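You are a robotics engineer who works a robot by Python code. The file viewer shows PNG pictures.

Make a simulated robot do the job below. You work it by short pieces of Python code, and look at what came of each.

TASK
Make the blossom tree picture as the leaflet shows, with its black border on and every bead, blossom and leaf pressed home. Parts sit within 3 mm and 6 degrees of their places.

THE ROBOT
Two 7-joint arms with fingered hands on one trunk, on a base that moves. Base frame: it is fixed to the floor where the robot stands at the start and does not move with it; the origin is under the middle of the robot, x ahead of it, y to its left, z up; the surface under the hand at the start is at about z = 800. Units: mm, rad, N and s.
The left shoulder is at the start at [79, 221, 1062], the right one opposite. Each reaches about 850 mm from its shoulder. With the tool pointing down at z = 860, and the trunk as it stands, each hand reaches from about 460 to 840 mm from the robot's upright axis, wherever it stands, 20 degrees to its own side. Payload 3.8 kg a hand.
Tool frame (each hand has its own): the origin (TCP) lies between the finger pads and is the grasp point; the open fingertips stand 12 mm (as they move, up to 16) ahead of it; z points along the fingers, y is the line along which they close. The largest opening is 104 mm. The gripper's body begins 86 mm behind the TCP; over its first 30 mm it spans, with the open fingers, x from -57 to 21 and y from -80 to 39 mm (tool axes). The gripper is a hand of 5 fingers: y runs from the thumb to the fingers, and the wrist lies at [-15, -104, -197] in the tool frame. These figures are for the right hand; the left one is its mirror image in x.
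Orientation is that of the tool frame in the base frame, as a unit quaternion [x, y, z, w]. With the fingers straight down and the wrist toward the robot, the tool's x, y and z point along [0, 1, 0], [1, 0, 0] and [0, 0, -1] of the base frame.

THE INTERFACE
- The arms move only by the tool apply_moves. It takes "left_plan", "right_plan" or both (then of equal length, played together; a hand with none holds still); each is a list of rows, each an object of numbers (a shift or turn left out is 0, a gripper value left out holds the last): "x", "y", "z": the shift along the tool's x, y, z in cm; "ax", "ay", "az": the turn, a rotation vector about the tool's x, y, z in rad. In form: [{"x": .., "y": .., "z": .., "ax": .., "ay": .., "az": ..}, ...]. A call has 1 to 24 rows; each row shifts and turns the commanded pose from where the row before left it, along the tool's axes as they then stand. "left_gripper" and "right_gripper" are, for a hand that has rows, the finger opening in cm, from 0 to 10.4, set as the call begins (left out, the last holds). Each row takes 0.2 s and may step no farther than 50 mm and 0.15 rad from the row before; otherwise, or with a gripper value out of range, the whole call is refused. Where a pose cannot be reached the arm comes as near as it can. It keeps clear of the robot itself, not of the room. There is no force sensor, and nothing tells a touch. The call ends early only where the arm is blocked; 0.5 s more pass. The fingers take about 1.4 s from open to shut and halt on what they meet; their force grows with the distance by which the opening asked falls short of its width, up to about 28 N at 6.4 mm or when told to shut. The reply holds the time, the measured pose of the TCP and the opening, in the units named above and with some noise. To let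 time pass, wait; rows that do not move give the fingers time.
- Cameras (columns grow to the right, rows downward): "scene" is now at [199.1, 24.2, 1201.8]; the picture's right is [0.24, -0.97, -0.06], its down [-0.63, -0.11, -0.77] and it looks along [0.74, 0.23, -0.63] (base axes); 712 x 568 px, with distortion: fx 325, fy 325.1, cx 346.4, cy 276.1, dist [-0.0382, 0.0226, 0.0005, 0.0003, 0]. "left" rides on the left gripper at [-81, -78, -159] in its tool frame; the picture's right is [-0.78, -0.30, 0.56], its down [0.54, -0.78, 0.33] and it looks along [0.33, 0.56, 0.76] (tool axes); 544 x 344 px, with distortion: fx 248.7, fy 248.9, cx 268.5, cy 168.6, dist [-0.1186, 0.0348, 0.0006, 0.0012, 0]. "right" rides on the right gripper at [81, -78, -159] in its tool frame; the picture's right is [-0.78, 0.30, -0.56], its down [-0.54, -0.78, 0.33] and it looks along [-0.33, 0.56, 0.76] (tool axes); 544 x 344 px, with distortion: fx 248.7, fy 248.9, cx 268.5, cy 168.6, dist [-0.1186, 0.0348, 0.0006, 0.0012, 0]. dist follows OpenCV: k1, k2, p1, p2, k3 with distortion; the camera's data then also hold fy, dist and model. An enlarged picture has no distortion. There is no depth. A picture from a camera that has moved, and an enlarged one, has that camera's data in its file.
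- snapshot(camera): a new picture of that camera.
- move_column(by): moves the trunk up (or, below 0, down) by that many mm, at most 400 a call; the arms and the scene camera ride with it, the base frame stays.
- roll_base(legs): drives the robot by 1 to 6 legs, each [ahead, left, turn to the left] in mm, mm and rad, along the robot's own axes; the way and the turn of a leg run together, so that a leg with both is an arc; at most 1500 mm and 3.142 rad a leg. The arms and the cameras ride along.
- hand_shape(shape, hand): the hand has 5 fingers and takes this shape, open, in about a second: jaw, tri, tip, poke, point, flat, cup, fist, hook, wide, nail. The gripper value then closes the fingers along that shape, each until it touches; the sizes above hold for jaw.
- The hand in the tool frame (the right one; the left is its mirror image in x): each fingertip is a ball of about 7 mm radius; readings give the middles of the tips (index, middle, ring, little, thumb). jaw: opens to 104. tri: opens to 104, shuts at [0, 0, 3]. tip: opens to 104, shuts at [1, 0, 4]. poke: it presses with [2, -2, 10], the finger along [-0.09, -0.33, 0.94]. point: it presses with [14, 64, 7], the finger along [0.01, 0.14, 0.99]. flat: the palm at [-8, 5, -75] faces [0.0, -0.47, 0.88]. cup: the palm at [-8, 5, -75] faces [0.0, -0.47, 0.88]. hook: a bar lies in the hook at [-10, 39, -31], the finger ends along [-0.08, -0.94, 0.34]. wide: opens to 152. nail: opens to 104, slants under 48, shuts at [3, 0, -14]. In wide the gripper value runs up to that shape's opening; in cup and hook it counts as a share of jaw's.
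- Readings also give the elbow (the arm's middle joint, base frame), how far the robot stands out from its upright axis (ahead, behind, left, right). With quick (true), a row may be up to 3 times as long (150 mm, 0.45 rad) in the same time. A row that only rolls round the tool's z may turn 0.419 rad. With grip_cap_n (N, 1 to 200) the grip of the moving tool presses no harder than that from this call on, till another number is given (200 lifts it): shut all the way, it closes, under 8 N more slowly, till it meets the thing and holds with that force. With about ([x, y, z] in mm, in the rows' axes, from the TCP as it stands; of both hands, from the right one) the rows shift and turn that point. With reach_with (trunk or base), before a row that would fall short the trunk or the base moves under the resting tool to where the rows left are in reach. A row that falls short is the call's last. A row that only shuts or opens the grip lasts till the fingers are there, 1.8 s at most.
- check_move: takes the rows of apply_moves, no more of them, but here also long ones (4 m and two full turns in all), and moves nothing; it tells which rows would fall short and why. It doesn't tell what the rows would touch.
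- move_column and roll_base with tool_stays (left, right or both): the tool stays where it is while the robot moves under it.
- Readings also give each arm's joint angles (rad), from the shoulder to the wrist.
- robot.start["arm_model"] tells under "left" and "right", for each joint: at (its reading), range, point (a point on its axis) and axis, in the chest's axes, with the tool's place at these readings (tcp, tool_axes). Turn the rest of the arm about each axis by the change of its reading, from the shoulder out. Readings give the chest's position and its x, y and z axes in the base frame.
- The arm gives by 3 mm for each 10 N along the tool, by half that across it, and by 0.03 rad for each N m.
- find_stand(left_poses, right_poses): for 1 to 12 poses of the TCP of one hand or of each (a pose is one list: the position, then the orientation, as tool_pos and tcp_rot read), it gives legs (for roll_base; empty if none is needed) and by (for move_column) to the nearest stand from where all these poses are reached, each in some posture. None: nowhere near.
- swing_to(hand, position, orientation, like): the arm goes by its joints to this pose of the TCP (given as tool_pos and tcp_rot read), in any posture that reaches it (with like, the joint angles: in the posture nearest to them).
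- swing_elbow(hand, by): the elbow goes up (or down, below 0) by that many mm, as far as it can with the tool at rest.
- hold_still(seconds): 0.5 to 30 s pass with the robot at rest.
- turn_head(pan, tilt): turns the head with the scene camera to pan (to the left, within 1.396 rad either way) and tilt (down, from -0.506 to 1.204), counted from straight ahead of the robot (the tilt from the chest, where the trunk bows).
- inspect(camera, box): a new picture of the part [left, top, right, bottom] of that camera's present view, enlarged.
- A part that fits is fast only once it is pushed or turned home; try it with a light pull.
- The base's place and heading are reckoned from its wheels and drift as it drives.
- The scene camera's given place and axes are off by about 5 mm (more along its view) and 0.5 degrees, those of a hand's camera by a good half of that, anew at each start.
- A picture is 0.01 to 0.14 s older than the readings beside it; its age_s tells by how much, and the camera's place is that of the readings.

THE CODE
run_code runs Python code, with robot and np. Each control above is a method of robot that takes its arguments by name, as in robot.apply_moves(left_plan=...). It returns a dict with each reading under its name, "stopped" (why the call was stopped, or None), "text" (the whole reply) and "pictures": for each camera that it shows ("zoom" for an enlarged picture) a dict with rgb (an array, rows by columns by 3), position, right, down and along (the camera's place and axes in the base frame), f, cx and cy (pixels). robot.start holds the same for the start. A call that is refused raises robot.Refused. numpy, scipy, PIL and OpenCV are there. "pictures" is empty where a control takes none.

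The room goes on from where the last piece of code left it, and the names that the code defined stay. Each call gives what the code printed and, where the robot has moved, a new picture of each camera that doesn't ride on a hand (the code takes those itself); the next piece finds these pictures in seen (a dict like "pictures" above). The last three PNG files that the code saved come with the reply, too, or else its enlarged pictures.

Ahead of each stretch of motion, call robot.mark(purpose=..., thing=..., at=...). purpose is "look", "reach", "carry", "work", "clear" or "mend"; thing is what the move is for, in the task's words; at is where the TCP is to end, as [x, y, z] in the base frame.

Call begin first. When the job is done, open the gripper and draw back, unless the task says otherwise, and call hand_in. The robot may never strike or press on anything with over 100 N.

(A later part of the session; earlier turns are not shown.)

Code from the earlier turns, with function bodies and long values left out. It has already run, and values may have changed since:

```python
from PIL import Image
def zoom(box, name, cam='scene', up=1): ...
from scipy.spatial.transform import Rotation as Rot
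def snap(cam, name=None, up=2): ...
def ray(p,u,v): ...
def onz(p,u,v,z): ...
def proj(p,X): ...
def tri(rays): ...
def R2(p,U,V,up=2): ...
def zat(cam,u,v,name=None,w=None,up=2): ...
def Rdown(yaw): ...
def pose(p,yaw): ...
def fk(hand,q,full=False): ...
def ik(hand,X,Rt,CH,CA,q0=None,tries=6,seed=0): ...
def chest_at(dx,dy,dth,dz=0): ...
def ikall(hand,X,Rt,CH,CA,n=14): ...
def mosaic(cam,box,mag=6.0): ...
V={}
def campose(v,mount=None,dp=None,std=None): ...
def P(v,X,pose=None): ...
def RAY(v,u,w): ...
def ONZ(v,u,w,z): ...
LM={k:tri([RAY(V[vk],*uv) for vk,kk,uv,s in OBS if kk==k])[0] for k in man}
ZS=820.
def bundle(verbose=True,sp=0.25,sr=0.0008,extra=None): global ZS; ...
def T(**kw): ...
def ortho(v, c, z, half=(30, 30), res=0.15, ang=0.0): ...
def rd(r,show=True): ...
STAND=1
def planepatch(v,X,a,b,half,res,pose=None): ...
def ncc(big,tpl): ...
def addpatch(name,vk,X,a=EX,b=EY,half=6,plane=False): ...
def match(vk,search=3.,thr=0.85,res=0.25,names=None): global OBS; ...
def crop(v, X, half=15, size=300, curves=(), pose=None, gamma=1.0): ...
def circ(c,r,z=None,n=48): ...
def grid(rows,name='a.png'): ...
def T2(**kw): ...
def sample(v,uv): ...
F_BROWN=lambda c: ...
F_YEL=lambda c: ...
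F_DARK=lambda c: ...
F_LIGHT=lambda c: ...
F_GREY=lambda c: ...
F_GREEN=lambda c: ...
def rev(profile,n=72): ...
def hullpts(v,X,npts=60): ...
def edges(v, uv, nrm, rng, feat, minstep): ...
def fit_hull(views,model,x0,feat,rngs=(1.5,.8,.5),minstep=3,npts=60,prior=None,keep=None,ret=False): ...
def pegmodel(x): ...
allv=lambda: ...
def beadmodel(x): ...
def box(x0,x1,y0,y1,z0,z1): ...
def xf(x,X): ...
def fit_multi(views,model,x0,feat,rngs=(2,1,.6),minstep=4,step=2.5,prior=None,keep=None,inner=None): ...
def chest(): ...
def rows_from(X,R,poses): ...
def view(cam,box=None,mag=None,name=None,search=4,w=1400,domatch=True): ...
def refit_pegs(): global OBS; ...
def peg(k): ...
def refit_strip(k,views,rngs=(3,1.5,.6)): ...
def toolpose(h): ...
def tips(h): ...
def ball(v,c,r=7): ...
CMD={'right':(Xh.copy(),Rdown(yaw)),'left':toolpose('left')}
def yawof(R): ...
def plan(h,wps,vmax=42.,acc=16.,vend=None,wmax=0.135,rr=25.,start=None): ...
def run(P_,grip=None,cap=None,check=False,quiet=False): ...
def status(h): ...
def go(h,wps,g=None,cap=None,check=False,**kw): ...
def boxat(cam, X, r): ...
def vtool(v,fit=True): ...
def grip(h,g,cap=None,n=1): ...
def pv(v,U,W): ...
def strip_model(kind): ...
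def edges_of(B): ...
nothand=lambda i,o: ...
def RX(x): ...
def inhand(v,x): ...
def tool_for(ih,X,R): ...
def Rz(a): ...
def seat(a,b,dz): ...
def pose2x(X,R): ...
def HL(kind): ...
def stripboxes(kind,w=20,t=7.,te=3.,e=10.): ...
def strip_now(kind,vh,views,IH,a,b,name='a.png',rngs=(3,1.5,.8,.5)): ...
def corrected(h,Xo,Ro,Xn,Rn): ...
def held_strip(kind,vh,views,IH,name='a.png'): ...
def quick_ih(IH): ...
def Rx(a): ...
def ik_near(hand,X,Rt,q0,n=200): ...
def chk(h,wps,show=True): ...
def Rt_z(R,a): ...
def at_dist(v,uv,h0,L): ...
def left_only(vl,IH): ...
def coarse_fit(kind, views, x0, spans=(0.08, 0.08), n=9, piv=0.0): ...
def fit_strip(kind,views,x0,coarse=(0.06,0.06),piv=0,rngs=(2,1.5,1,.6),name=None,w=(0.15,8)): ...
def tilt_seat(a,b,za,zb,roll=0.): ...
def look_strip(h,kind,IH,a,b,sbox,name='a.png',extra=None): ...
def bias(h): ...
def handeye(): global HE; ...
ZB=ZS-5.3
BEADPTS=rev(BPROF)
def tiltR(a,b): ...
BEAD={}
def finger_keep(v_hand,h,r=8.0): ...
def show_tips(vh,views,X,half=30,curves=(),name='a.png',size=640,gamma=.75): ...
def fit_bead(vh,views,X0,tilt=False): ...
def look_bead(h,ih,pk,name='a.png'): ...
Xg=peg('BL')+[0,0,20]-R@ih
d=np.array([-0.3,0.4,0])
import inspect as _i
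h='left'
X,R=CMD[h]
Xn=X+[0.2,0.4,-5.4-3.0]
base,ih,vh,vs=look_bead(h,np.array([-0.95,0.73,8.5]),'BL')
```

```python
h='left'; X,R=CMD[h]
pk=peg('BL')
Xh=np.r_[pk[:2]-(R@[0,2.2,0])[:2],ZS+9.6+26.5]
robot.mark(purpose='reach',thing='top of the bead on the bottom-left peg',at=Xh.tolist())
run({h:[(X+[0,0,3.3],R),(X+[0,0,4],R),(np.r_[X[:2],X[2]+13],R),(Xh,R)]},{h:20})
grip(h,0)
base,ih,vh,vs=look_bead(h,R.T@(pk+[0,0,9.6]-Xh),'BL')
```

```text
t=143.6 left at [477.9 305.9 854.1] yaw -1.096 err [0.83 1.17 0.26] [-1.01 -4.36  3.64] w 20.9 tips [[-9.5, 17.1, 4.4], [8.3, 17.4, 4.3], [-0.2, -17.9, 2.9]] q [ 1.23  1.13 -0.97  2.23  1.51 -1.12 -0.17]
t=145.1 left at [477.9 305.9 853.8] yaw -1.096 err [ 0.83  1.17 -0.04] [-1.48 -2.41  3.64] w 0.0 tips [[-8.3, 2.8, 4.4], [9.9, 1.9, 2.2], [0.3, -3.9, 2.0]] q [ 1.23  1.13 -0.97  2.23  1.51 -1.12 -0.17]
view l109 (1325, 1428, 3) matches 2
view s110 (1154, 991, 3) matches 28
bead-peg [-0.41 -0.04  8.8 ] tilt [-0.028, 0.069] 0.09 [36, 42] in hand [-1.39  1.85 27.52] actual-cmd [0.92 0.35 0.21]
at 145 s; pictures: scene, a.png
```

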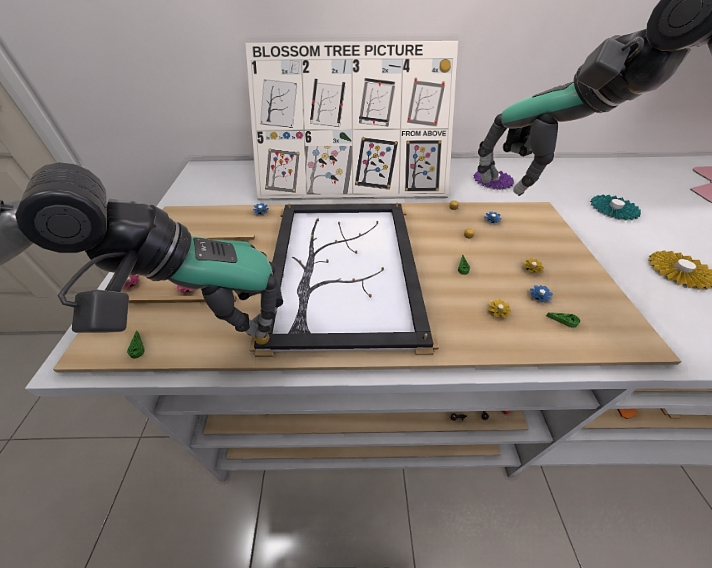

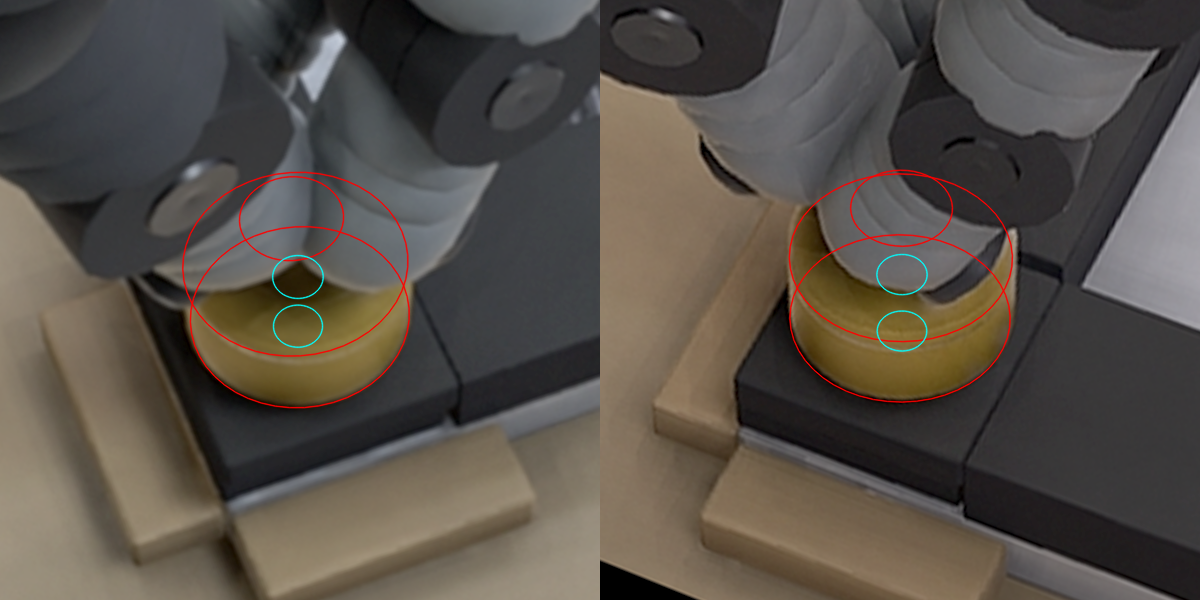

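```python
h='left'; X,R=CMD[h]
d=R@np.array([-1.2,2.0,0]); X1=X+d
robot.mark(purpose='work',thing='press the bottom-left bead home',at=(X1+[0,0,-12]).tolist())
run({h:[(X1+[0,0,-z],R) for z in (3,6,9,12,12)]})
base,ih,vh,vs=look_bead(h,np.array([-.2,-.2,23.]),'BL'); print(vtool(vh)[0], ZS)
```

```text
t=146.6 left at [477.2 302.7 850.5] yaw -1.096 err [0.29 0.3  8.66] [-4.44 -7.23  3.64] w 0.0 tips [[-8.7, 2.6, 3.7], [9.4, -1.7, 1.1], [-1.2, 1.5, -0.1]] q [ 1.22  1.13 -0.98  2.23  1.5  -1.1  -0.17]
view l111 (1325, 1428, 3) matches 1
view s112 (1187, 967, 3) matches 27
bead-peg [0.6  0.34 7.92] tilt [0.005, 0.001] 0.063 [32, 44] in hand [ 1.81  1.7  24.14] actual-cmd [-0.81  1.45  7.93]
[476.1  303.85 849.77] 817.7347208831018
at 147 s; pictures: scene, a.png
```

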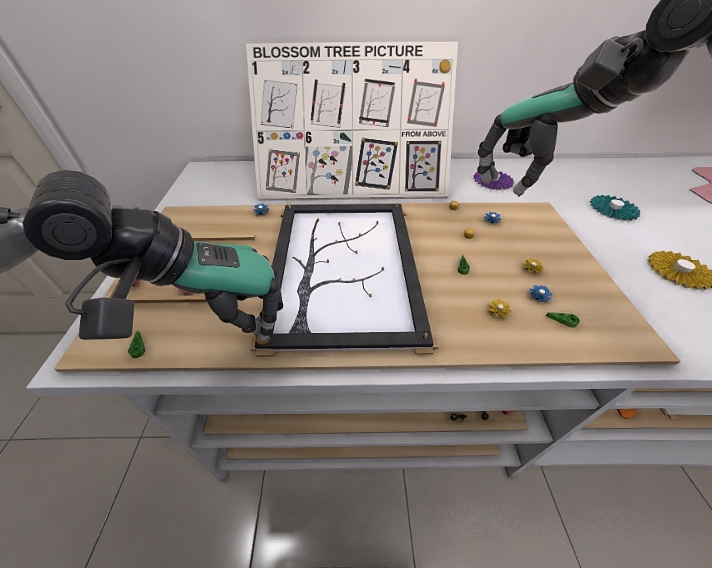

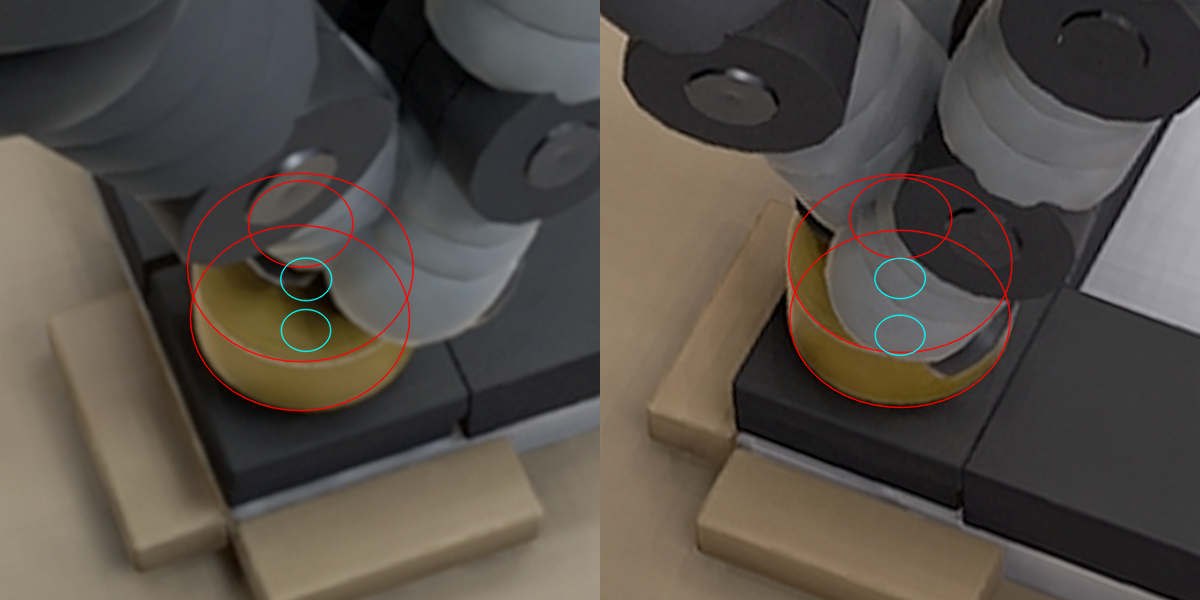

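```python
pk=peg('BL'); print(pk)
ims=[];ims2=[]
for k in ('s108','s110','s112'):
    ims.append(crop(V[k],pk+[0,0,10],16,480,[(circ(pk+[0,0,7.1+.6],8.85),(255,0,0))],gamma=.6)[0])
for k in ('l107','l109','l111'):
    ims2.append(crop(V[k],pk+[0,0,10],16,480,[(circ(pk+[0,0,7.1+.6],8.85),(255,0,0))],gamma=.6)[0])
grid([ims,ims2],'a.png')
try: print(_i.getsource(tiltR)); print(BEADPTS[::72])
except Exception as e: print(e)
```

```text
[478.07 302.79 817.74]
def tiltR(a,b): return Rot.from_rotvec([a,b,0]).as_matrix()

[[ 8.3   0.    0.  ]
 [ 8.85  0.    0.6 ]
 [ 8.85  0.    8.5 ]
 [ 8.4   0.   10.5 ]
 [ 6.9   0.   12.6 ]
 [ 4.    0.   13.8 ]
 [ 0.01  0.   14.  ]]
at 147 s; pictures: a.png
```

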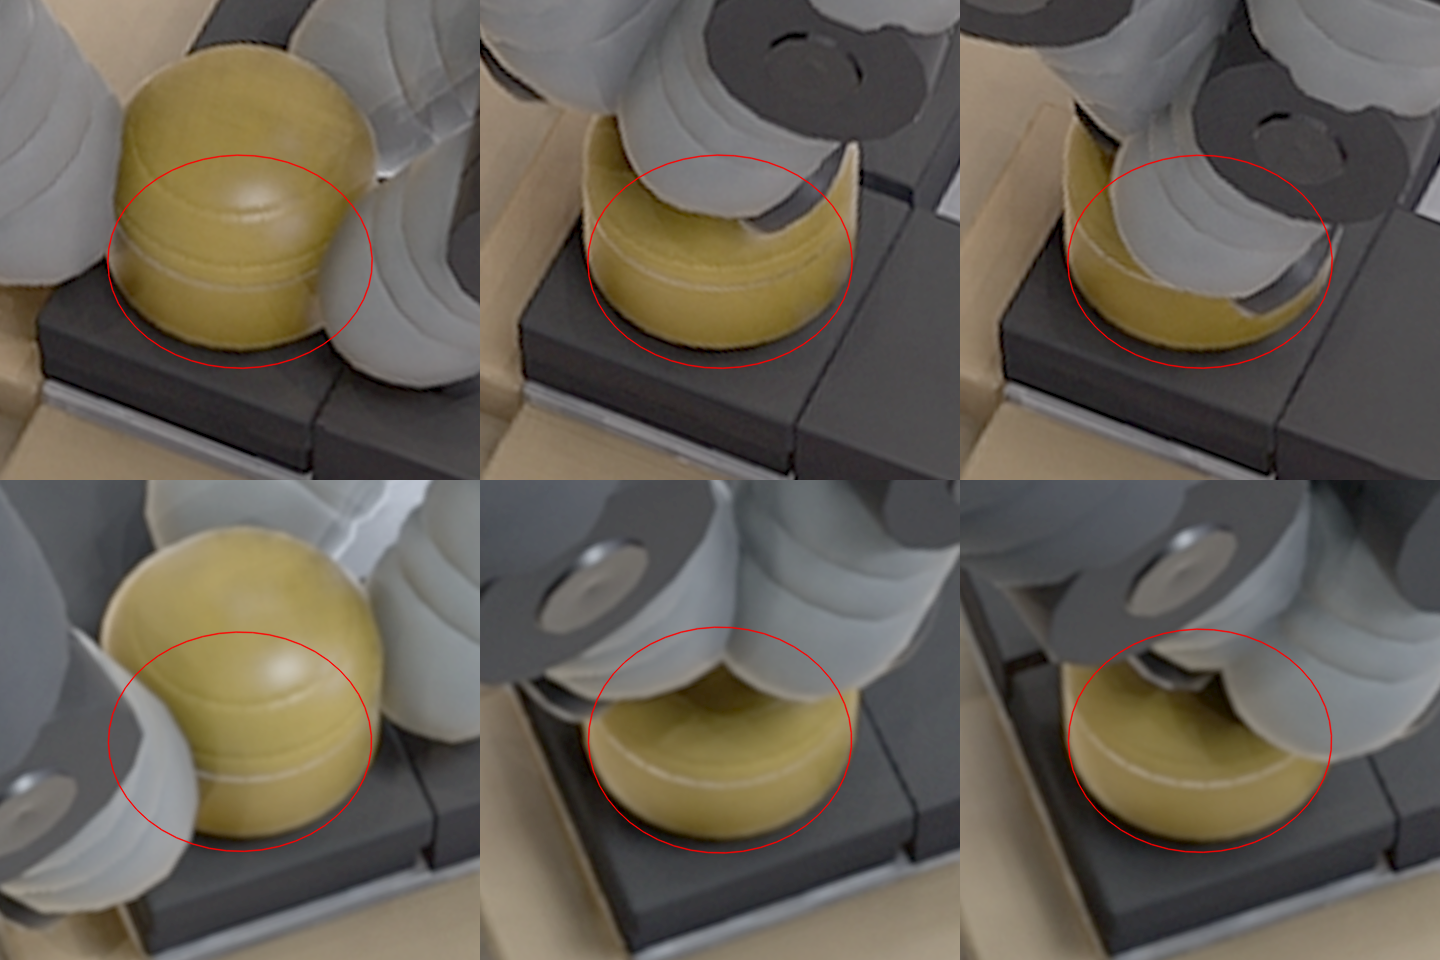

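```python
print(BEAD, ZB)
print([k for k in V][-16:])
vr=view('right',[150,60,400,260],mag=6,domatch=False)
ims=[]
for nm in ('beadA','beadB'):
    ims.append(crop(vr,BEAD[nm][:3]+[0,0,4],16,480,[],gamma=.7)[0])
ks=[k for k in V if k[0]=='l'][-6:]; print(ks)
for k in ks: print(k,vtool(V[k])[0])
Image.fromarray(vr['rgb']).save('b.png')
grid([ims],'a.png')
```

```text
{'beadA': array([828. ,  -7.6, 812.6]), 'beadB': array([735.25, -20.25, 812.13]), 'beadC': array([511.89, 425.25, 813.34]), 'beadD': array([634.48, 566.23, 813.44])} 812.4196469448742
['l097', 's098', 'l099', 's100', 'l101', 's102', 'l103', 's104', 'l105', 's106', 'l107', 's108', 'l109', 's110', 'l111', 's112']
view r113 (1261, 1587, 3) matches 0
['l101', 'l103', 'l105', 'l107', 'l109', 'l111']
l101 [511.41 424.97 824.01]
l103 [478.47 303.55 847.45]
l105 [478.31 303.29 840.94]
l107 [477.91 304.01 836.42]
l109 [477.98 305.07 854.05]
l111 [476.1  303.85 849.77]
at 147 s; pictures: b.png, a.png
```

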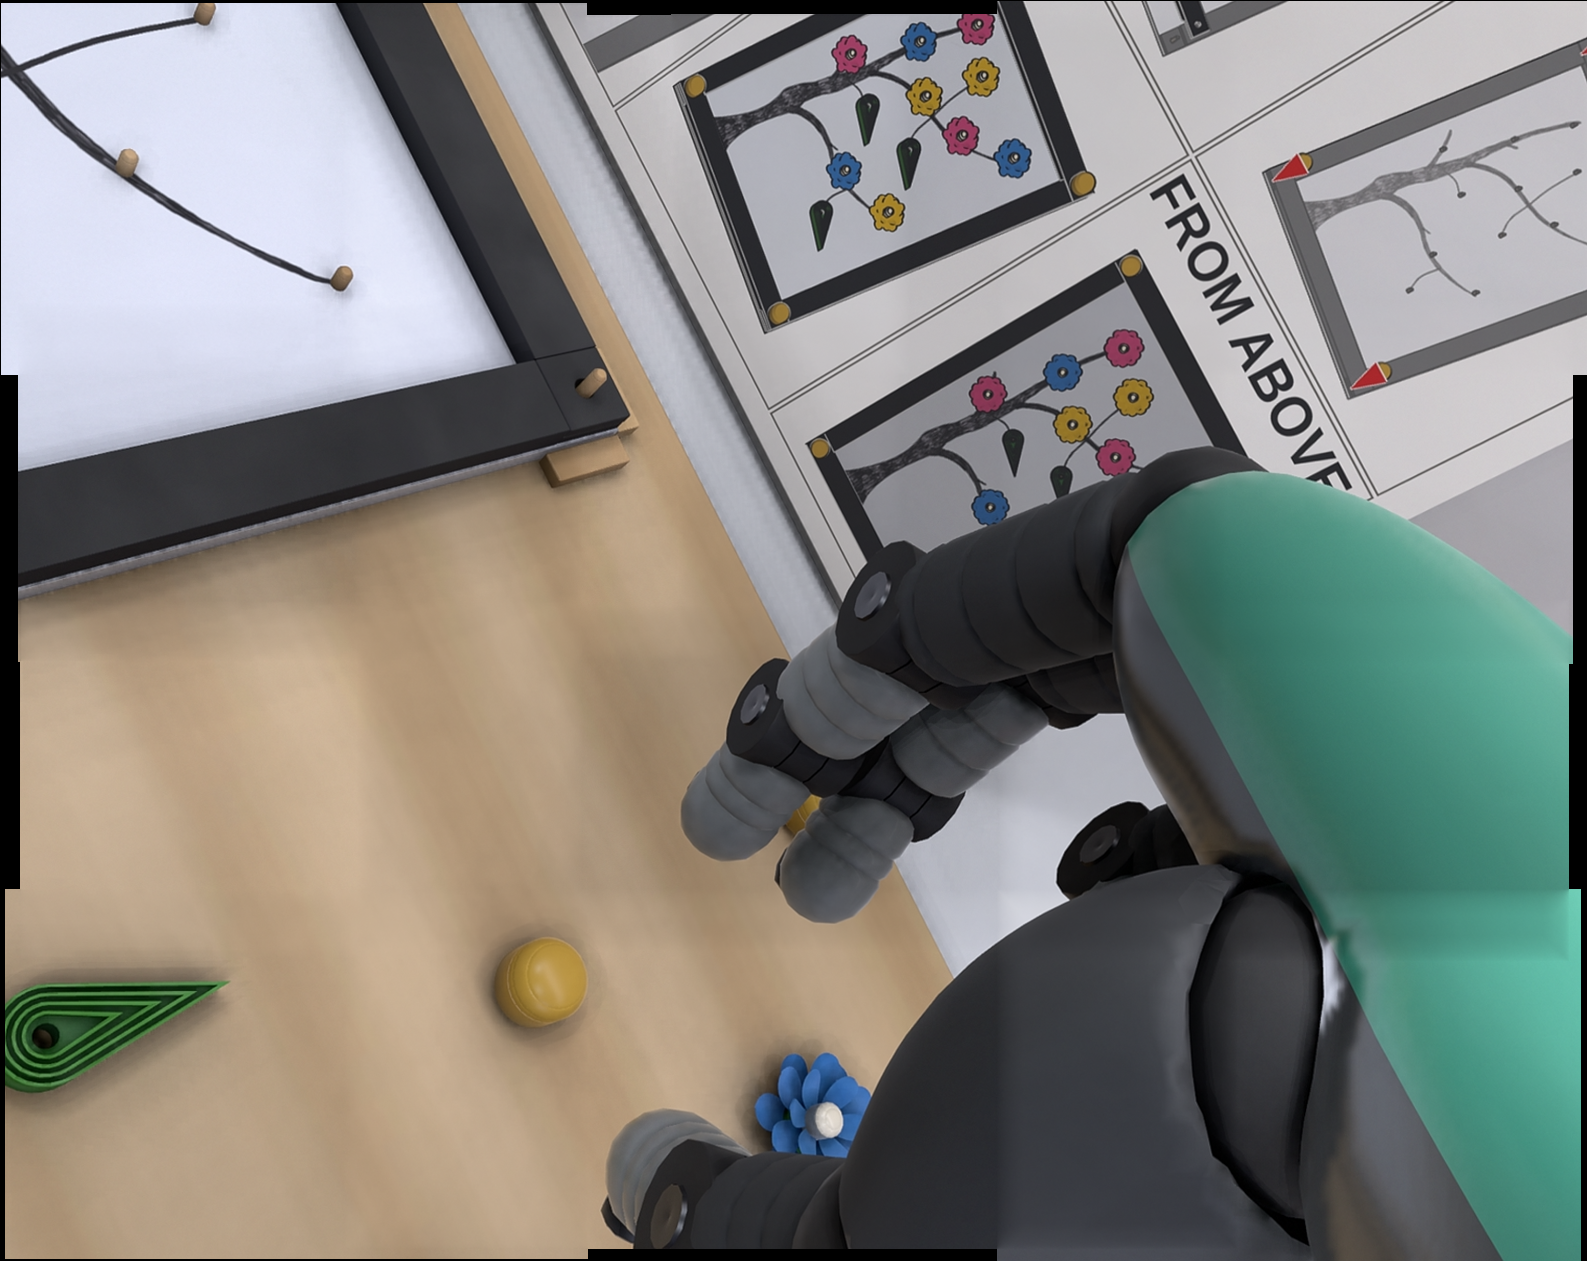

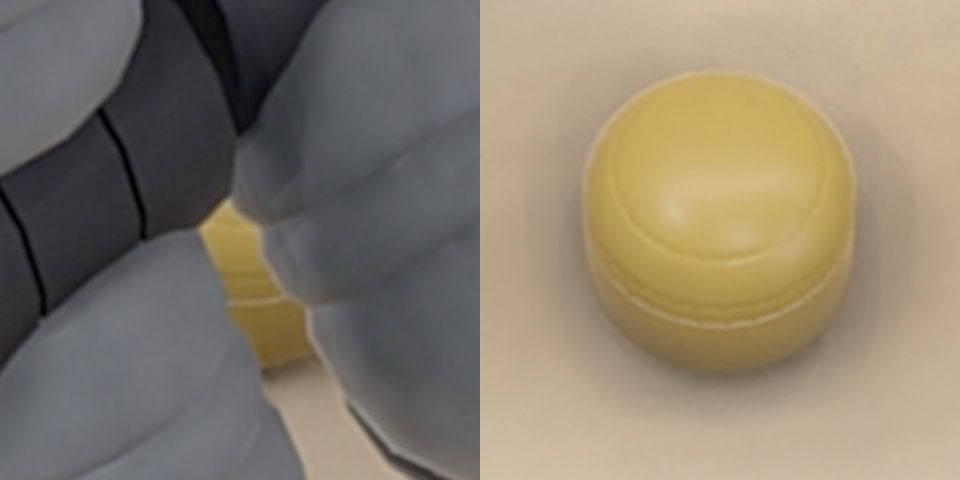

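```python
h='left'; X,R=CMD[h]
robot.mark(purpose='work',thing='press the bottom-left bead home',at=(X+[0,0,-4.5]).tolist())
run({h:[(X+[0,0,-z],R) for z in (2.2,4.5,4.5)]})
base,ih,vh,vs=look_bead(h,np.array([1,1,24.]),'BL',name='b.png'); print(vtool(vh)[0], ZS)
pk=peg('BL')
grid([[crop(v,pk+[0,0,10],16,480,[(circ(pk+[0,0,7.1+.6],8.85),(255,0,0))],gamma=.6)[0] for v in vv] for vv in ((V['s112'],vs),(V['l111'],vh))],'a.png')
```

```text
t=147.4 left at [477.1 302.7 850.2] yaw -1.096 err [ 0.19  0.3  12.86] [-3.97 -9.18  3.64] w 0.0 tips [[-9.6, 1.6, 4.4], [9.5, -3.1, 1.2], [-1.2, 1.5, -0.1]] q [ 1.21  1.13 -0.98  2.23  1.49 -1.1  -0.17]
view l114 (1325, 1428, 3) matches 2
view s115 (1196, 961, 3) matches 29
bead-peg [0.27 0.2  8.78] tilt [0.04, -0.006] 0.054 [32, 34] in hand [ 1.3   1.43 22.12] actual-cmd [-0.69  1.29 11.27]
[476.22 303.69 848.61] 817.7445687920115
at 147 s; pictures: scene, b.png, a.png
```

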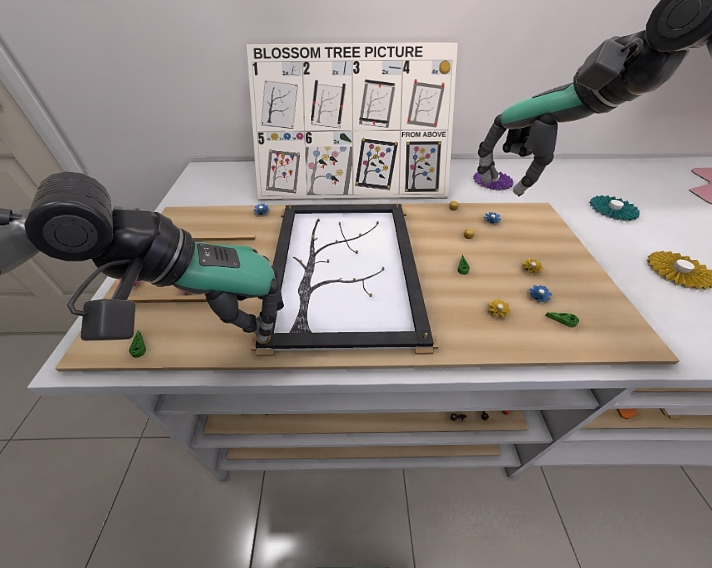

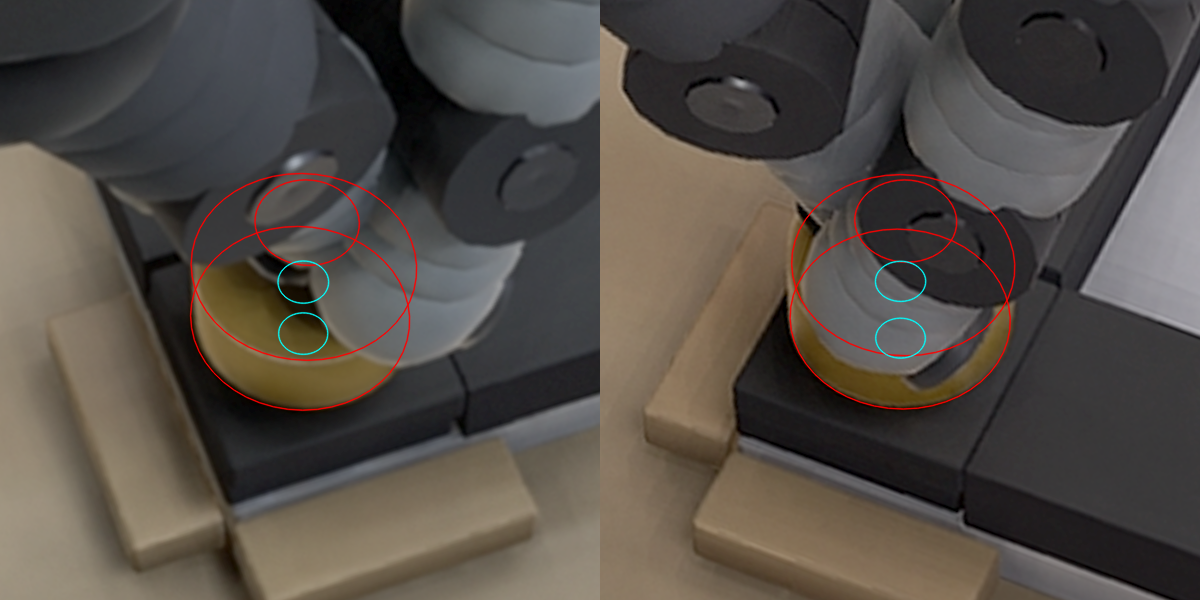

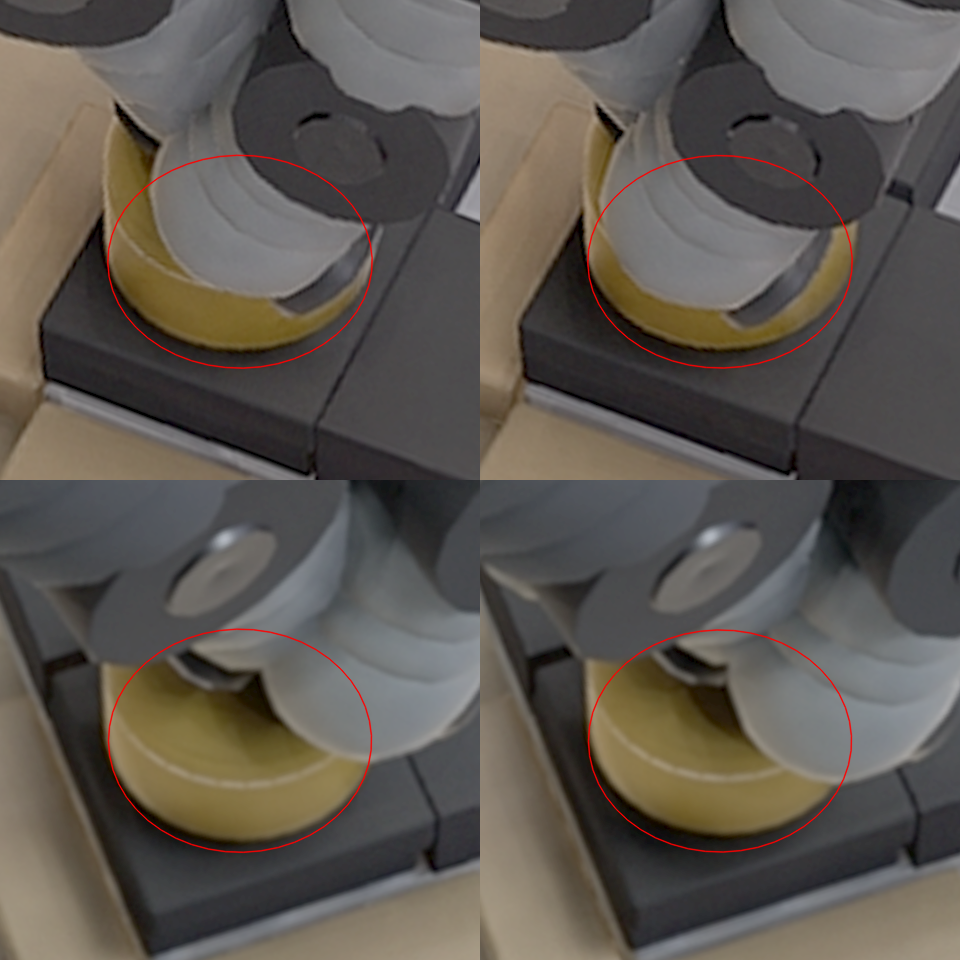

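```python
r=robot.inspect(camera='right',box=[248,58,338,122])['pictures']['zoom']; print(r['rgb'].shape,r['f'])
Image.fromarray(r['rgb']).resize((r['rgb'].shape[1]*2,r['rgb'].shape[0]*2),Image.LANCZOS).save('a.png')
vs=view('scene',[240,35,465,205],mag=6,domatch=False); Image.fromarray(vs['rgb']).save('b.png')
print([ (k,V[k]['rgb'].shape) for k in V][:12])
```

```text
(346, 544, 3) 1275.3
view s116 (1043, 1375, 3) matches 0
[('s0', (1988, 3507, 3)), ('r0', (1946, 2208, 3)), ('l0', (1580, 2093, 3)), ('s1', (1594, 3898, 3)), ('r1', (2207, 2539, 3)), ('l1', (1281, 1659, 3)), ('r002', (1151, 1816, 3)), ('s003', (1463, 1640, 3)), ('r004', (1151, 1337, 3)), ('s005', (1094, 1209, 3)), ('r006', (916, 1001, 3)), ('s007', (912, 1208, 3))]
at 147 s; pictures: a.png, b.png
```

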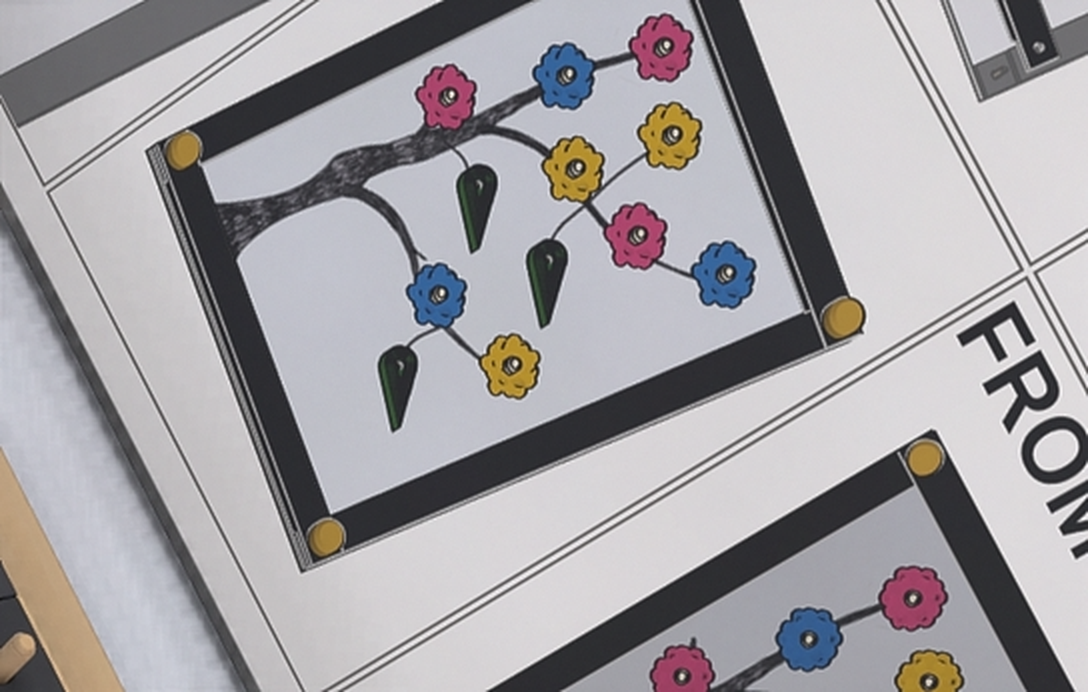

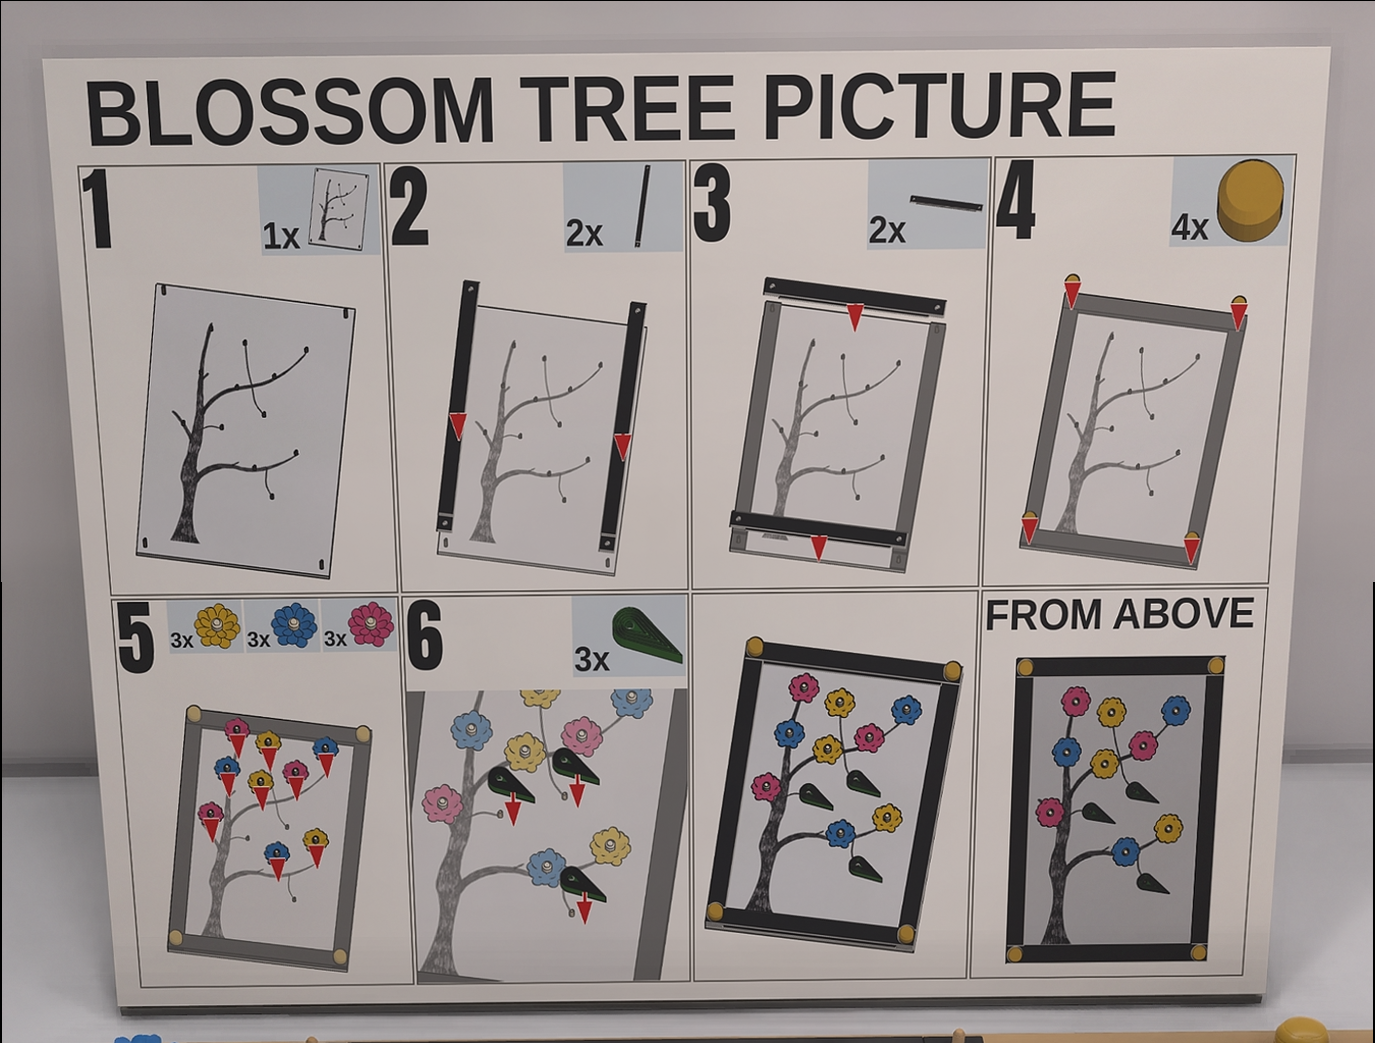

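```python
def inview(v,X,m=40):
    p,R=campose(v)
    if (X-p)@R[:,2]<30: return False
    u=P(v,X); return m<u[0]<v['rgb'].shape[1]-m and m<u[1]<v['rgb'].shape[0]-m
L=[]
for nm in BEAD:
    X=BEAD[nm]+[0,0,7]
    for k,v in V.items():
        if 'dp' in v and inview(v,X):
            p,R=campose(v); d=X-p; el=np.degrees(np.arcsin(-d[2]/np.linalg.norm(d))); L.append((round(el,1),nm,k,round(v['f']/(d@R[:,2]),1)))
L.sort(); print(L[:40])
ims=[]
for el,nm,k,pm in L[:8]:
    ims.append(crop(V[k],BEAD[nm]+[0,0,7],16,360,[],gamma=.8)[0])
grid([ims[:4],ims[4:]],'a.png')
```

```text
[(np.float64(14.5), 'beadA', 'l090', np.float64(1.4)), (np.float64(14.7), 'beadA', 'l101', np.float64(1.4)), (np.float64(15.1), 'beadB', 'l090', np.float64(1.4)), (np.float64(16.3), 'beadD', 'r004', np.float64(1.5)), (np.float64(16.8), 'beadA', 'l078', np.float64(1.5)), (np.float64(17.7), 'beadB', 'l078', np.float64(1.6)), (np.float64(18.0), 'beadD', 'r008', np.float64(1.5)), (np.float64(18.7), 'beadB', 'l043', np.float64(1.5)), (np.float64(19.0), 'beadA', 'l076', np.float64(1.7)), (np.float64(19.1), 'beadB', 'l107', np.float64(2.2)), (np.float64(19.6), 'beadA', 'l074', np.float64(1.6)), (np.float64(19.7), 'beadB', 'l105', np.float64(2.2)), (np.float64(20.1), 'beadA', 'l072', np.float64(1.6)), (np.float64(20.2), 'beadB', 'l114', np.float64(2.1)), (np.float64(20.3), 'beadB', 'l103', np.float64(2.1)), (np.float64(20.4), 'beadB', 'l076', np.float64(1.8)), (np.float64(20.4), 'beadB', 'l111', np.float64(2.1)), (np.float64(20.9), 'beadB', 'l109', np.float64(2.1)), (np.float64(21.0), 'beadB', 'l074', np.float64(1.7)), (np.float64(21.2), 'beadD', 'r022', np.float64(1.8)), (np.float64(21.3), 'beadA', 'l069', np.float64(1.6)), (np.float64(21.5), 'beadD', 'r030', np.float64(1.8)), (np.float64(21.5), 'beadD',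 'r032', np.float64(1.8)), (np.float64(21.5), 'beadD', 'r034', np.float64(1.8)), (np.float64(21.5), 'beadD', 'r036', np.float64(1.8)), (np.float64(21.7), 'beadB', 'l072', np.float64(1.7)), (np.float64(21.7), 'beadD', 'r024', np.float64(1.8)), (np.float64(21.7), 'beadD', 'r026', np.float64(1.8)), (np.float64(21.7), 'beadD', 'r028', np.float64(1.8)), (np.float64(21.8), 'beadD', 'r038', np.float64(1.8)), (np.float64(21.8), 'beadD', 'r040', np.float64(1.8)), (np.float64(22.9), 'beadB', 'l069', np.float64(1.7)), (np.float64(23.1), 'beadD', 'r002', np.float64(1.3)), (np.float64(23.9), 'beadA', 'r016', np.float64(2.1)), (np.float64(24.0), 'beadA', 'r018', np.float64(2.1)), (np.float64(25.7), 'beadA', 'r020', np.float64(2.0)), (np.float64(28.4), 'beadD', 's0', np.float64(2.8)), (np.float64(28.8), 'beadD', 'r050', np.float64(2.2)), (np.float64(28.9), 'beadB', 'r016', np.float64(2.4)), (np.float64(28.9), 'beadC', 'r002', np.float64(1.7))]
at 147 s; pictures: a.png
```

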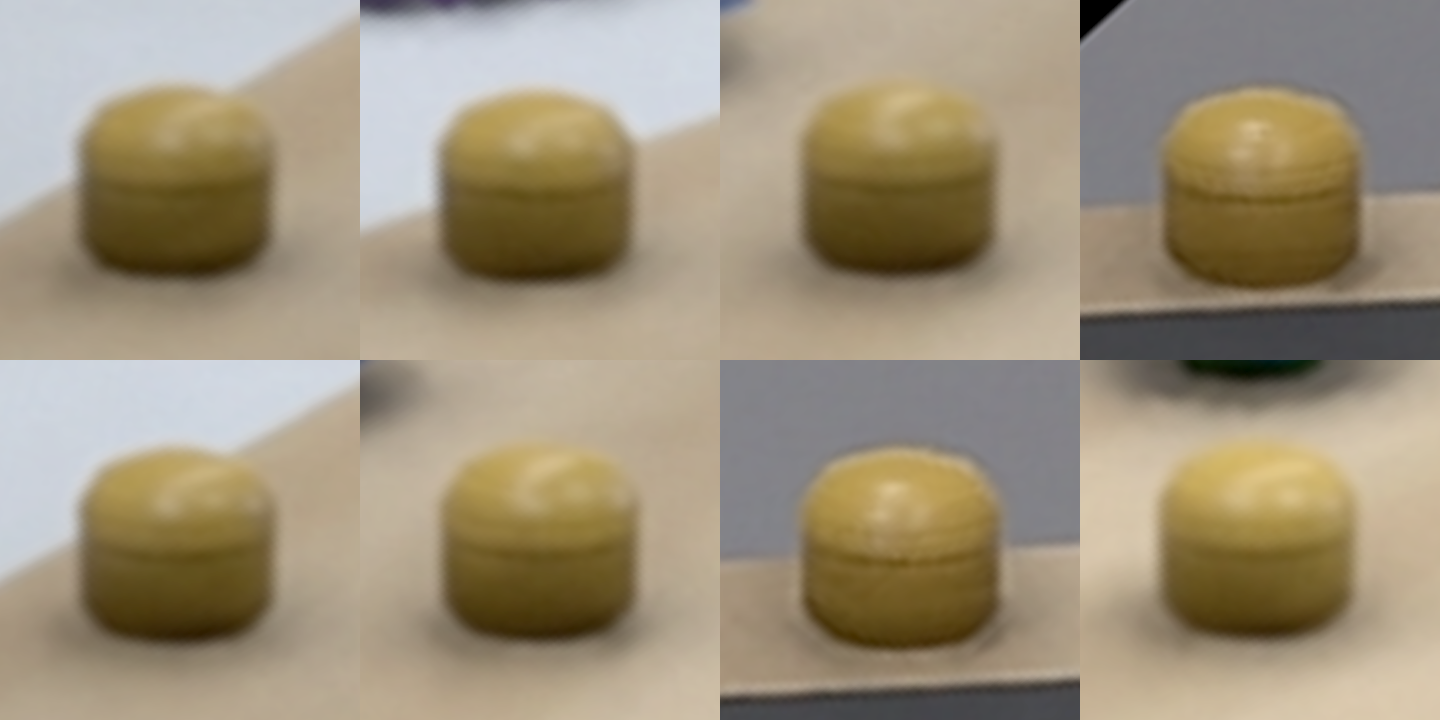

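```python
from scipy.ndimage import gaussian_filter as gf
def sweep(c,keys,zs,half=(15,15),res=.3):
    out=[]
    for z in zs:
        I=[]
        for k in keys:
            g=np.log(ortho(V[k],c,z,half,res).astype(float).mean(2)+1); g=gf(g,1.5)-gf(g,14); g=g[12:-12,12:-12]; g-=g.mean(); I.append(g/np.linalg.norm(g))
        I=np.array(I).reshape(len(keys),-1); C=I@I.T; out.append(C)
    return np.array(out)
def isboard(v,c,half):
    if not all(inview(v,np.array([c[0]+a*half[0],c[1]+b*half[1],812.]),10) for a in(-1,1) for b in (-1,1)): return False
    o=ortho(v,c,812,half,1.).astype(float); r=(o[...,0]-o[...,2])/(o.mean(2)+1)
    return r.min()>0.15 and r.max()<0.7 and o.mean(2).min()>70
zs=np.arange(806,819,.25)
for c in [(500,350),(470,380),(470,420),(600,360),(760,440),(520,40),(580,30),(700,50),(760,40),(700,-70)]:
    ks=[k for k,v in V.items() if 'dp' in v and v['stand']==STAND and isboard(v,c,(16,16)) and v['f']/np.linalg.norm(campose(v)[0]-[*c,812])>2.2 and k not in('r113','s116')]
    if len(ks)<2: print(c,ks); continue
    C=sweep(c,ks,zs); d=np.array([campose(V[k])[0]-[*c,812] for k in ks]); t=d[:,:2]/d[:,2:]; W=(np.abs(t[:,None,1]-t[None,:,1])>0.5)
    if W.sum()==0: print(c,'nobase'); continue
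    s=(C*W).sum((1,2))/W.sum(); print(c,len(ks),W.sum()//2,zs[s.argmax()],s.max().round(3),s[[0,-1]].round(3))
```

```text
(500, 350) 16 55 811.75 0.823 [0.4  0.32]
(470, 380) 24 188 811.75 0.633 [0.07 0.2 ]
(470, 420) 19 109 812.0 0.589 [0.23 0.39]
(600, 360) 24 83 811.75 0.642 [0.12 0.3 ]
(760, 440) 8 11 811.75 0.858 [0.57 0.52]
(520, 40) 17 66 811.5 0.793 [0.   0.39]
(580, 30) 20 116 811.5 0.913 [0.59 0.56]
(700, 50) 13 27 811.75 0.788 [0.18 0.19]
(760, 40) nobase
(700, -70) nobase
at 147 s; pictures: none, as the robot has not moved
```

```python
ZB=ZS-6.0
def beadprof(R_,fb,hc,H,rt):
    pr=[(R_-fb+fb*np.sin(a),fb-fb*np.cos(a)) for a in np.linspace(0,np.pi/2,4)]
    pr+=[(max(0.01,rt+(R_-rt)*np.cos(a)),hc+(H-hc)*np.sin(a)) for a in np.linspace(0,np.pi/2,6)]
    return pr
res={}
for nm in ('beadA','beadB','beadD'):
    X=BEAD[nm]+[0,0,7]; vs_=[]
    for k,v in V.items():
        if 'dp' in v and inview(v,X) and v['stand']==STAND and k not in('r113','s116'):
            c=crop(v,X,12,48)[0].astype(float); y=F_YEL(c) if callable(F_YEL) else None
            b=((c[...,0]-c[...,2])/(c.sum(2)+1)>0.22)
            if 0.40<b.mean()<0.62 and b[14:34,14:34].mean()>0.9: vs_.append(v)
    model=lambda x: rev(beadprof(*x[2:7]))+[x[0],x[1],ZB]
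    x0=np.r_[BEAD[nm][:2],8.85,2,9,15.5,2]
    x,e,n=fit_hull(vs_,model,x0,F_YEL,rngs=(2,1,.6),minstep=2,prior=lambda x:(x-x0)*0.1)
    print(nm,len(vs_),x,e); res[nm]=x
print({k:LM[k].round(0).tolist() for k in LM if LM[k][2]>830 and not k.startswith('peg')})
```

```text
beadA 6 [827.22  -7.32   8.67   2.77   9.96  14.91   4.36] 0.07830917543101856
beadB 8 [733.69 -19.58   8.76   3.42  10.63  15.28   2.97] 0.05929957488350421
beadD 5 [634.49 566.23   8.76   3.15  10.64  14.54   4.61] 0.1378046611357032
{'lfTR': [1032.0, 4.0, 1066.0], 'lfb1': [937.0, 23.0, 902.0], 'f0': [942.0, 47.0, 918.0], 'f1': [939.0, 91.0, 918.0], 'f2': [923.0, 299.0, 919.0], 'f3': [1004.0, 210.0, 1047.0], 'f4': [997.0, 101.0, 1020.0], 'f5': [987.0, 385.0, 1047.0], 'f6': [984.0, 127.0, 1002.0], 'f7': [983.0, 184.0, 1008.0], 'f8': [977.0, 228.0, 1002.0], 'f9': [995.0, 147.0, 1023.0], 'f10': [976.0, 284.0, 1008.0], 'f11': [992.0, 207.0, 1025.0], 'f12': [1003.0, 244.0, 1049.0], 'f13': [920.0, 245.0, 906.0], 'f14': [992.0, 333.0, 1048.0], 'f15': [1001.0, 48.0, 1020.0], 'f16': [988.0, 248.0, 1023.0], 'f17': [988.0, 308.0, 1032.0], 'f18': [1008.0, 182.0, 1049.0], 'f19': [1011.0, 105.0, 1046.0], 'f20': [1009.0, 136.0, 1046.0], 'f21': [978.0, 348.0, 1020.0], 'f22': [940.0, 237.0, 939.0], 'f23': [908.0, 148.0, 872.0], 'f24': [918.0, 397.0, 923.0], 'f25': [998.0, 286.0, 1046.0], 'f26': [929.0, 334.0, 933.0], 'f27': [894.0, 145.0, 847.0], 'f28': [939.0, 293.0, 945.0], 'f29': [884.0, 190.0, 836.0], 'f30': [924.0, 122.0, 897.0], 'f31': [936.0, 22.0, 905.0], 'f32': [900.0, 246.0, 871.0], 'f33': [880.0, 242.0, 836.0], 'f34': [970.0, 327.0, 1002.0], 'f35': [916.0, 357.0, 914.0], 'f36': [965.0, 384.0, 1009.0], 'f37': [924.0, 180.0, 904.0], 'f38': [943.0, 164.0, 935.0], 'f39': [947.0, 192.0, 946.0], 'f41': [913.0, 48.0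, 868.0], 'f42': [991.0, 30.0, 1001.0], 'f43': [931.0, 380.0, 943.0], 'f44': [907.0, 176.0, 874.0], 'f45': [899.0, 42.0, 841.0], 'f46': [982.0, 154.0, 1001.0], 'f48': [895.0, 368.0, 879.0], 'f51': [923.0, 212.0, 907.0], 'f52': [950.0, 139.0, 944.0], 'f53': [898.0, 279.0, 872.0], 'f54': [900.0, 328.0, 882.0], 'f55': [954.0, 86.0, 944.0], 'f56': [954.0, 39.0, 938.0], 'f57': [985.0, 78.0, 998.0], 'f58': [877.0, 353.0, 847.0], 'f59': [949.0, 372.0, 973.0]}
at 147 s; pictures: none, as the robot has not moved
```

```python
BEADPTS=rev(beadprof(8.75,3.0,10.4,15,3.8))
x,e,n=fit_hull([V['l107'],V['s108']],lambda x:BEADPTS+x,peg('BL')+[0,0,8],F_YEL,rngs=(2,1,.6),minstep=2,npts=90); print('BL',x-peg('BL'),e,n)
for nm in ('beadA','beadB','beadD'):
    X=BEAD[nm]+[0,0,7]; vs_=[]
    for k,v in V.items():
        if 'dp' in v and inview(v,X) and v['stand']==STAND and k not in('r113','s116'):
            c=crop(v,X,12,48)[0].astype(float); b=((c[...,0]-c[...,2])/(c.sum(2)+1)>0.2)
            if 0.40<b.mean()<0.7 and b[14:34,14:34].mean()>0.9: vs_.append(v)
    x,e,n=fit_hull(vs_,lambda x:BEADPTS+[x[0],x[1],ZB],res[nm][:2],F_YEL,rngs=(2,1,.6),minstep=2)
    print(nm,[v['key'] if 'key' in v else '?' for v in vs_],x,e); BEAD[nm]=np.r_[x,ZB]
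chk('left',[(CMD['left'][0]+[0,0,60],CMD['left'][1]),(BEAD['beadD']+[0,0,60],Rdown(-.6)),(BEAD['beadD']+[0,0,13],Rdown(-.6)),(peg('TL')+[0,0,60],Rdown(-.6)),(peg('TL')+[0,0,20],Rdown(-.6))])
chk('right',[(BEAD['beadA']+[0,0,60],Rdown(.6)),(BEAD['beadA']+[0,0,13],Rdown(.6)),(peg('TR')+[0,0,60],Rdown(.65)),(peg('TR')+[0,0,20],Rdown(.65))])
```

```text
BL [-0.44 -0.18  7.88] 0.14948670266265673 [70, 57]
beadA ['?', '?', 's003', 's009', 's011', 's017', 'l069', 'l072', 'l074', 'l076'] [827.17  -7.31] 0.12221851323701881
beadB ['?', '?', 'r002', 's003', 's005', 's009', 's011', 's013', 's015', 's017', 'l043', 'l069', 'r071', 'l072', 'l074', 'l076', 'l078', 'l103', 'l105', 'l107', 'l109', 'l111', 'l114'] [734.23 -19.74] 0.19811993571094516
beadD ['?', '?', '?', 'r002', 'r004', 'r008', 'r022', 'r024', 'r026', 'r028', 'r030', 'r032', 'r034', 'r036', 'r038', 'r040', 's042', 'r045', 'r046', 'r050', 'r052', 'r054', 'l090', 's091'] [634.44 566.03] 0.14729065482970471
OK
OK
at 147 s; pictures: scene
```

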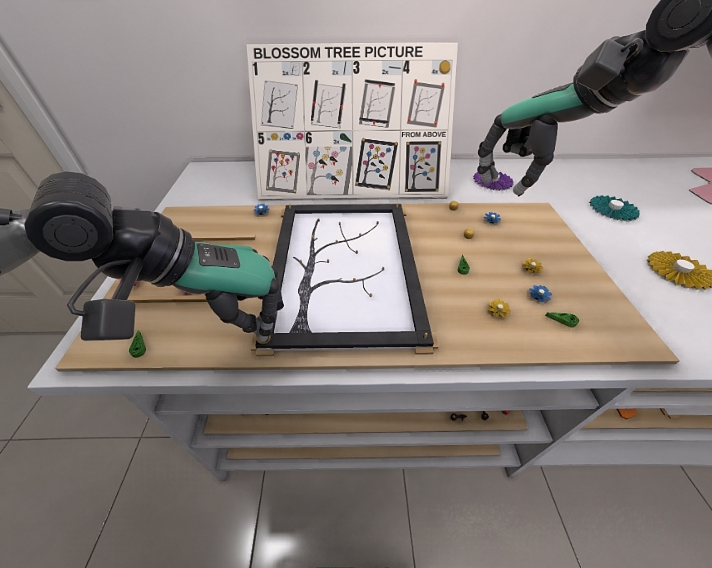

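```python
XL,RL=CMD['left']; XR,RR=CMD['right']
D_=BEAD['beadD']; A_=BEAD['beadA']; RLd=Rdown(-.6); RRa=Rdown(.62)
gl=D_+[0,0,13.3]-RLd@[-.5,.7,0]; gr=A_+[0,0,13.3]-RRa@[-.5,.7,0]
robot.mark(purpose='reach',thing='beads for the two far corners',at=gl.tolist())
pl=plan('left',[(np.r_[XL[:2],885],RL),(np.r_[gl[:2],878],RLd),(gl,RLd)],acc=18,vend=6,rr=22)
pr=plan('right',[(np.r_[gr[:2],875],RRa),(gr,RRa)],vmax=24,acc=10,vend=6,rr=22)
print(len(pl),len(pr))
if len(pr)<len(pl): pr=[CMD['right']]*(len(pl)-len(pr))+pr
run({'left':pl,'right':pr},{'left':28,'right':28},check=True)
vl=view('left',[160,0,480,300],mag=4); vr=view('right',[64,0,384,300],mag=4); bundle(False)
for v,B in ((vl,D_),(vr,A_)):
    Xt,Rt=vtool(v); print(v['cam'],'in hand',Rt.T@(B-Xt))
grid([[crop(v,B+[0,0,7],30,600,[circ(B+[0,0,10.4],8.75)],gamma=.8)[0] for v,B in ((vl,D_),(vr,A_))]],'a.png')
```

```text
12 11
t=150.2 left at [634.1 566.9 826. ] yaw -0.606 err [-0.05  0.06  0.96] [ 1.77  0.93 -5.94] w 28.5 tips [[-7.5, 20.4, 3.8], [7.9, 21.2, 4.1], [0.9, -22.3, 2.8]] q [ 1.22  1.13 -0.87  1.42  1.63 -1.11 -0.54]
t=150.2 right at [826.8  -6.8 825.8] yaw 0.621 err [0.49 0.51 0.76] [0.97 6.25 1.13] w 29.4 tips [[7.8, 20.7, 4.5], [-8.4, 20.4, 3.6], [-0.4, -22.3, 1.6]] q [ 1.54  0.39 -0.91  0.64  1.25 -1.1  -0.47]
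view l117 (1325, 1428, 3) matches 2
view r118 (1330, 1433, 3) matches 6
left in hand [-1.53  1.85 15.09]
right in hand [-0.2  -0.43 13.59]
at 150 s; pictures: scene, a.png
```

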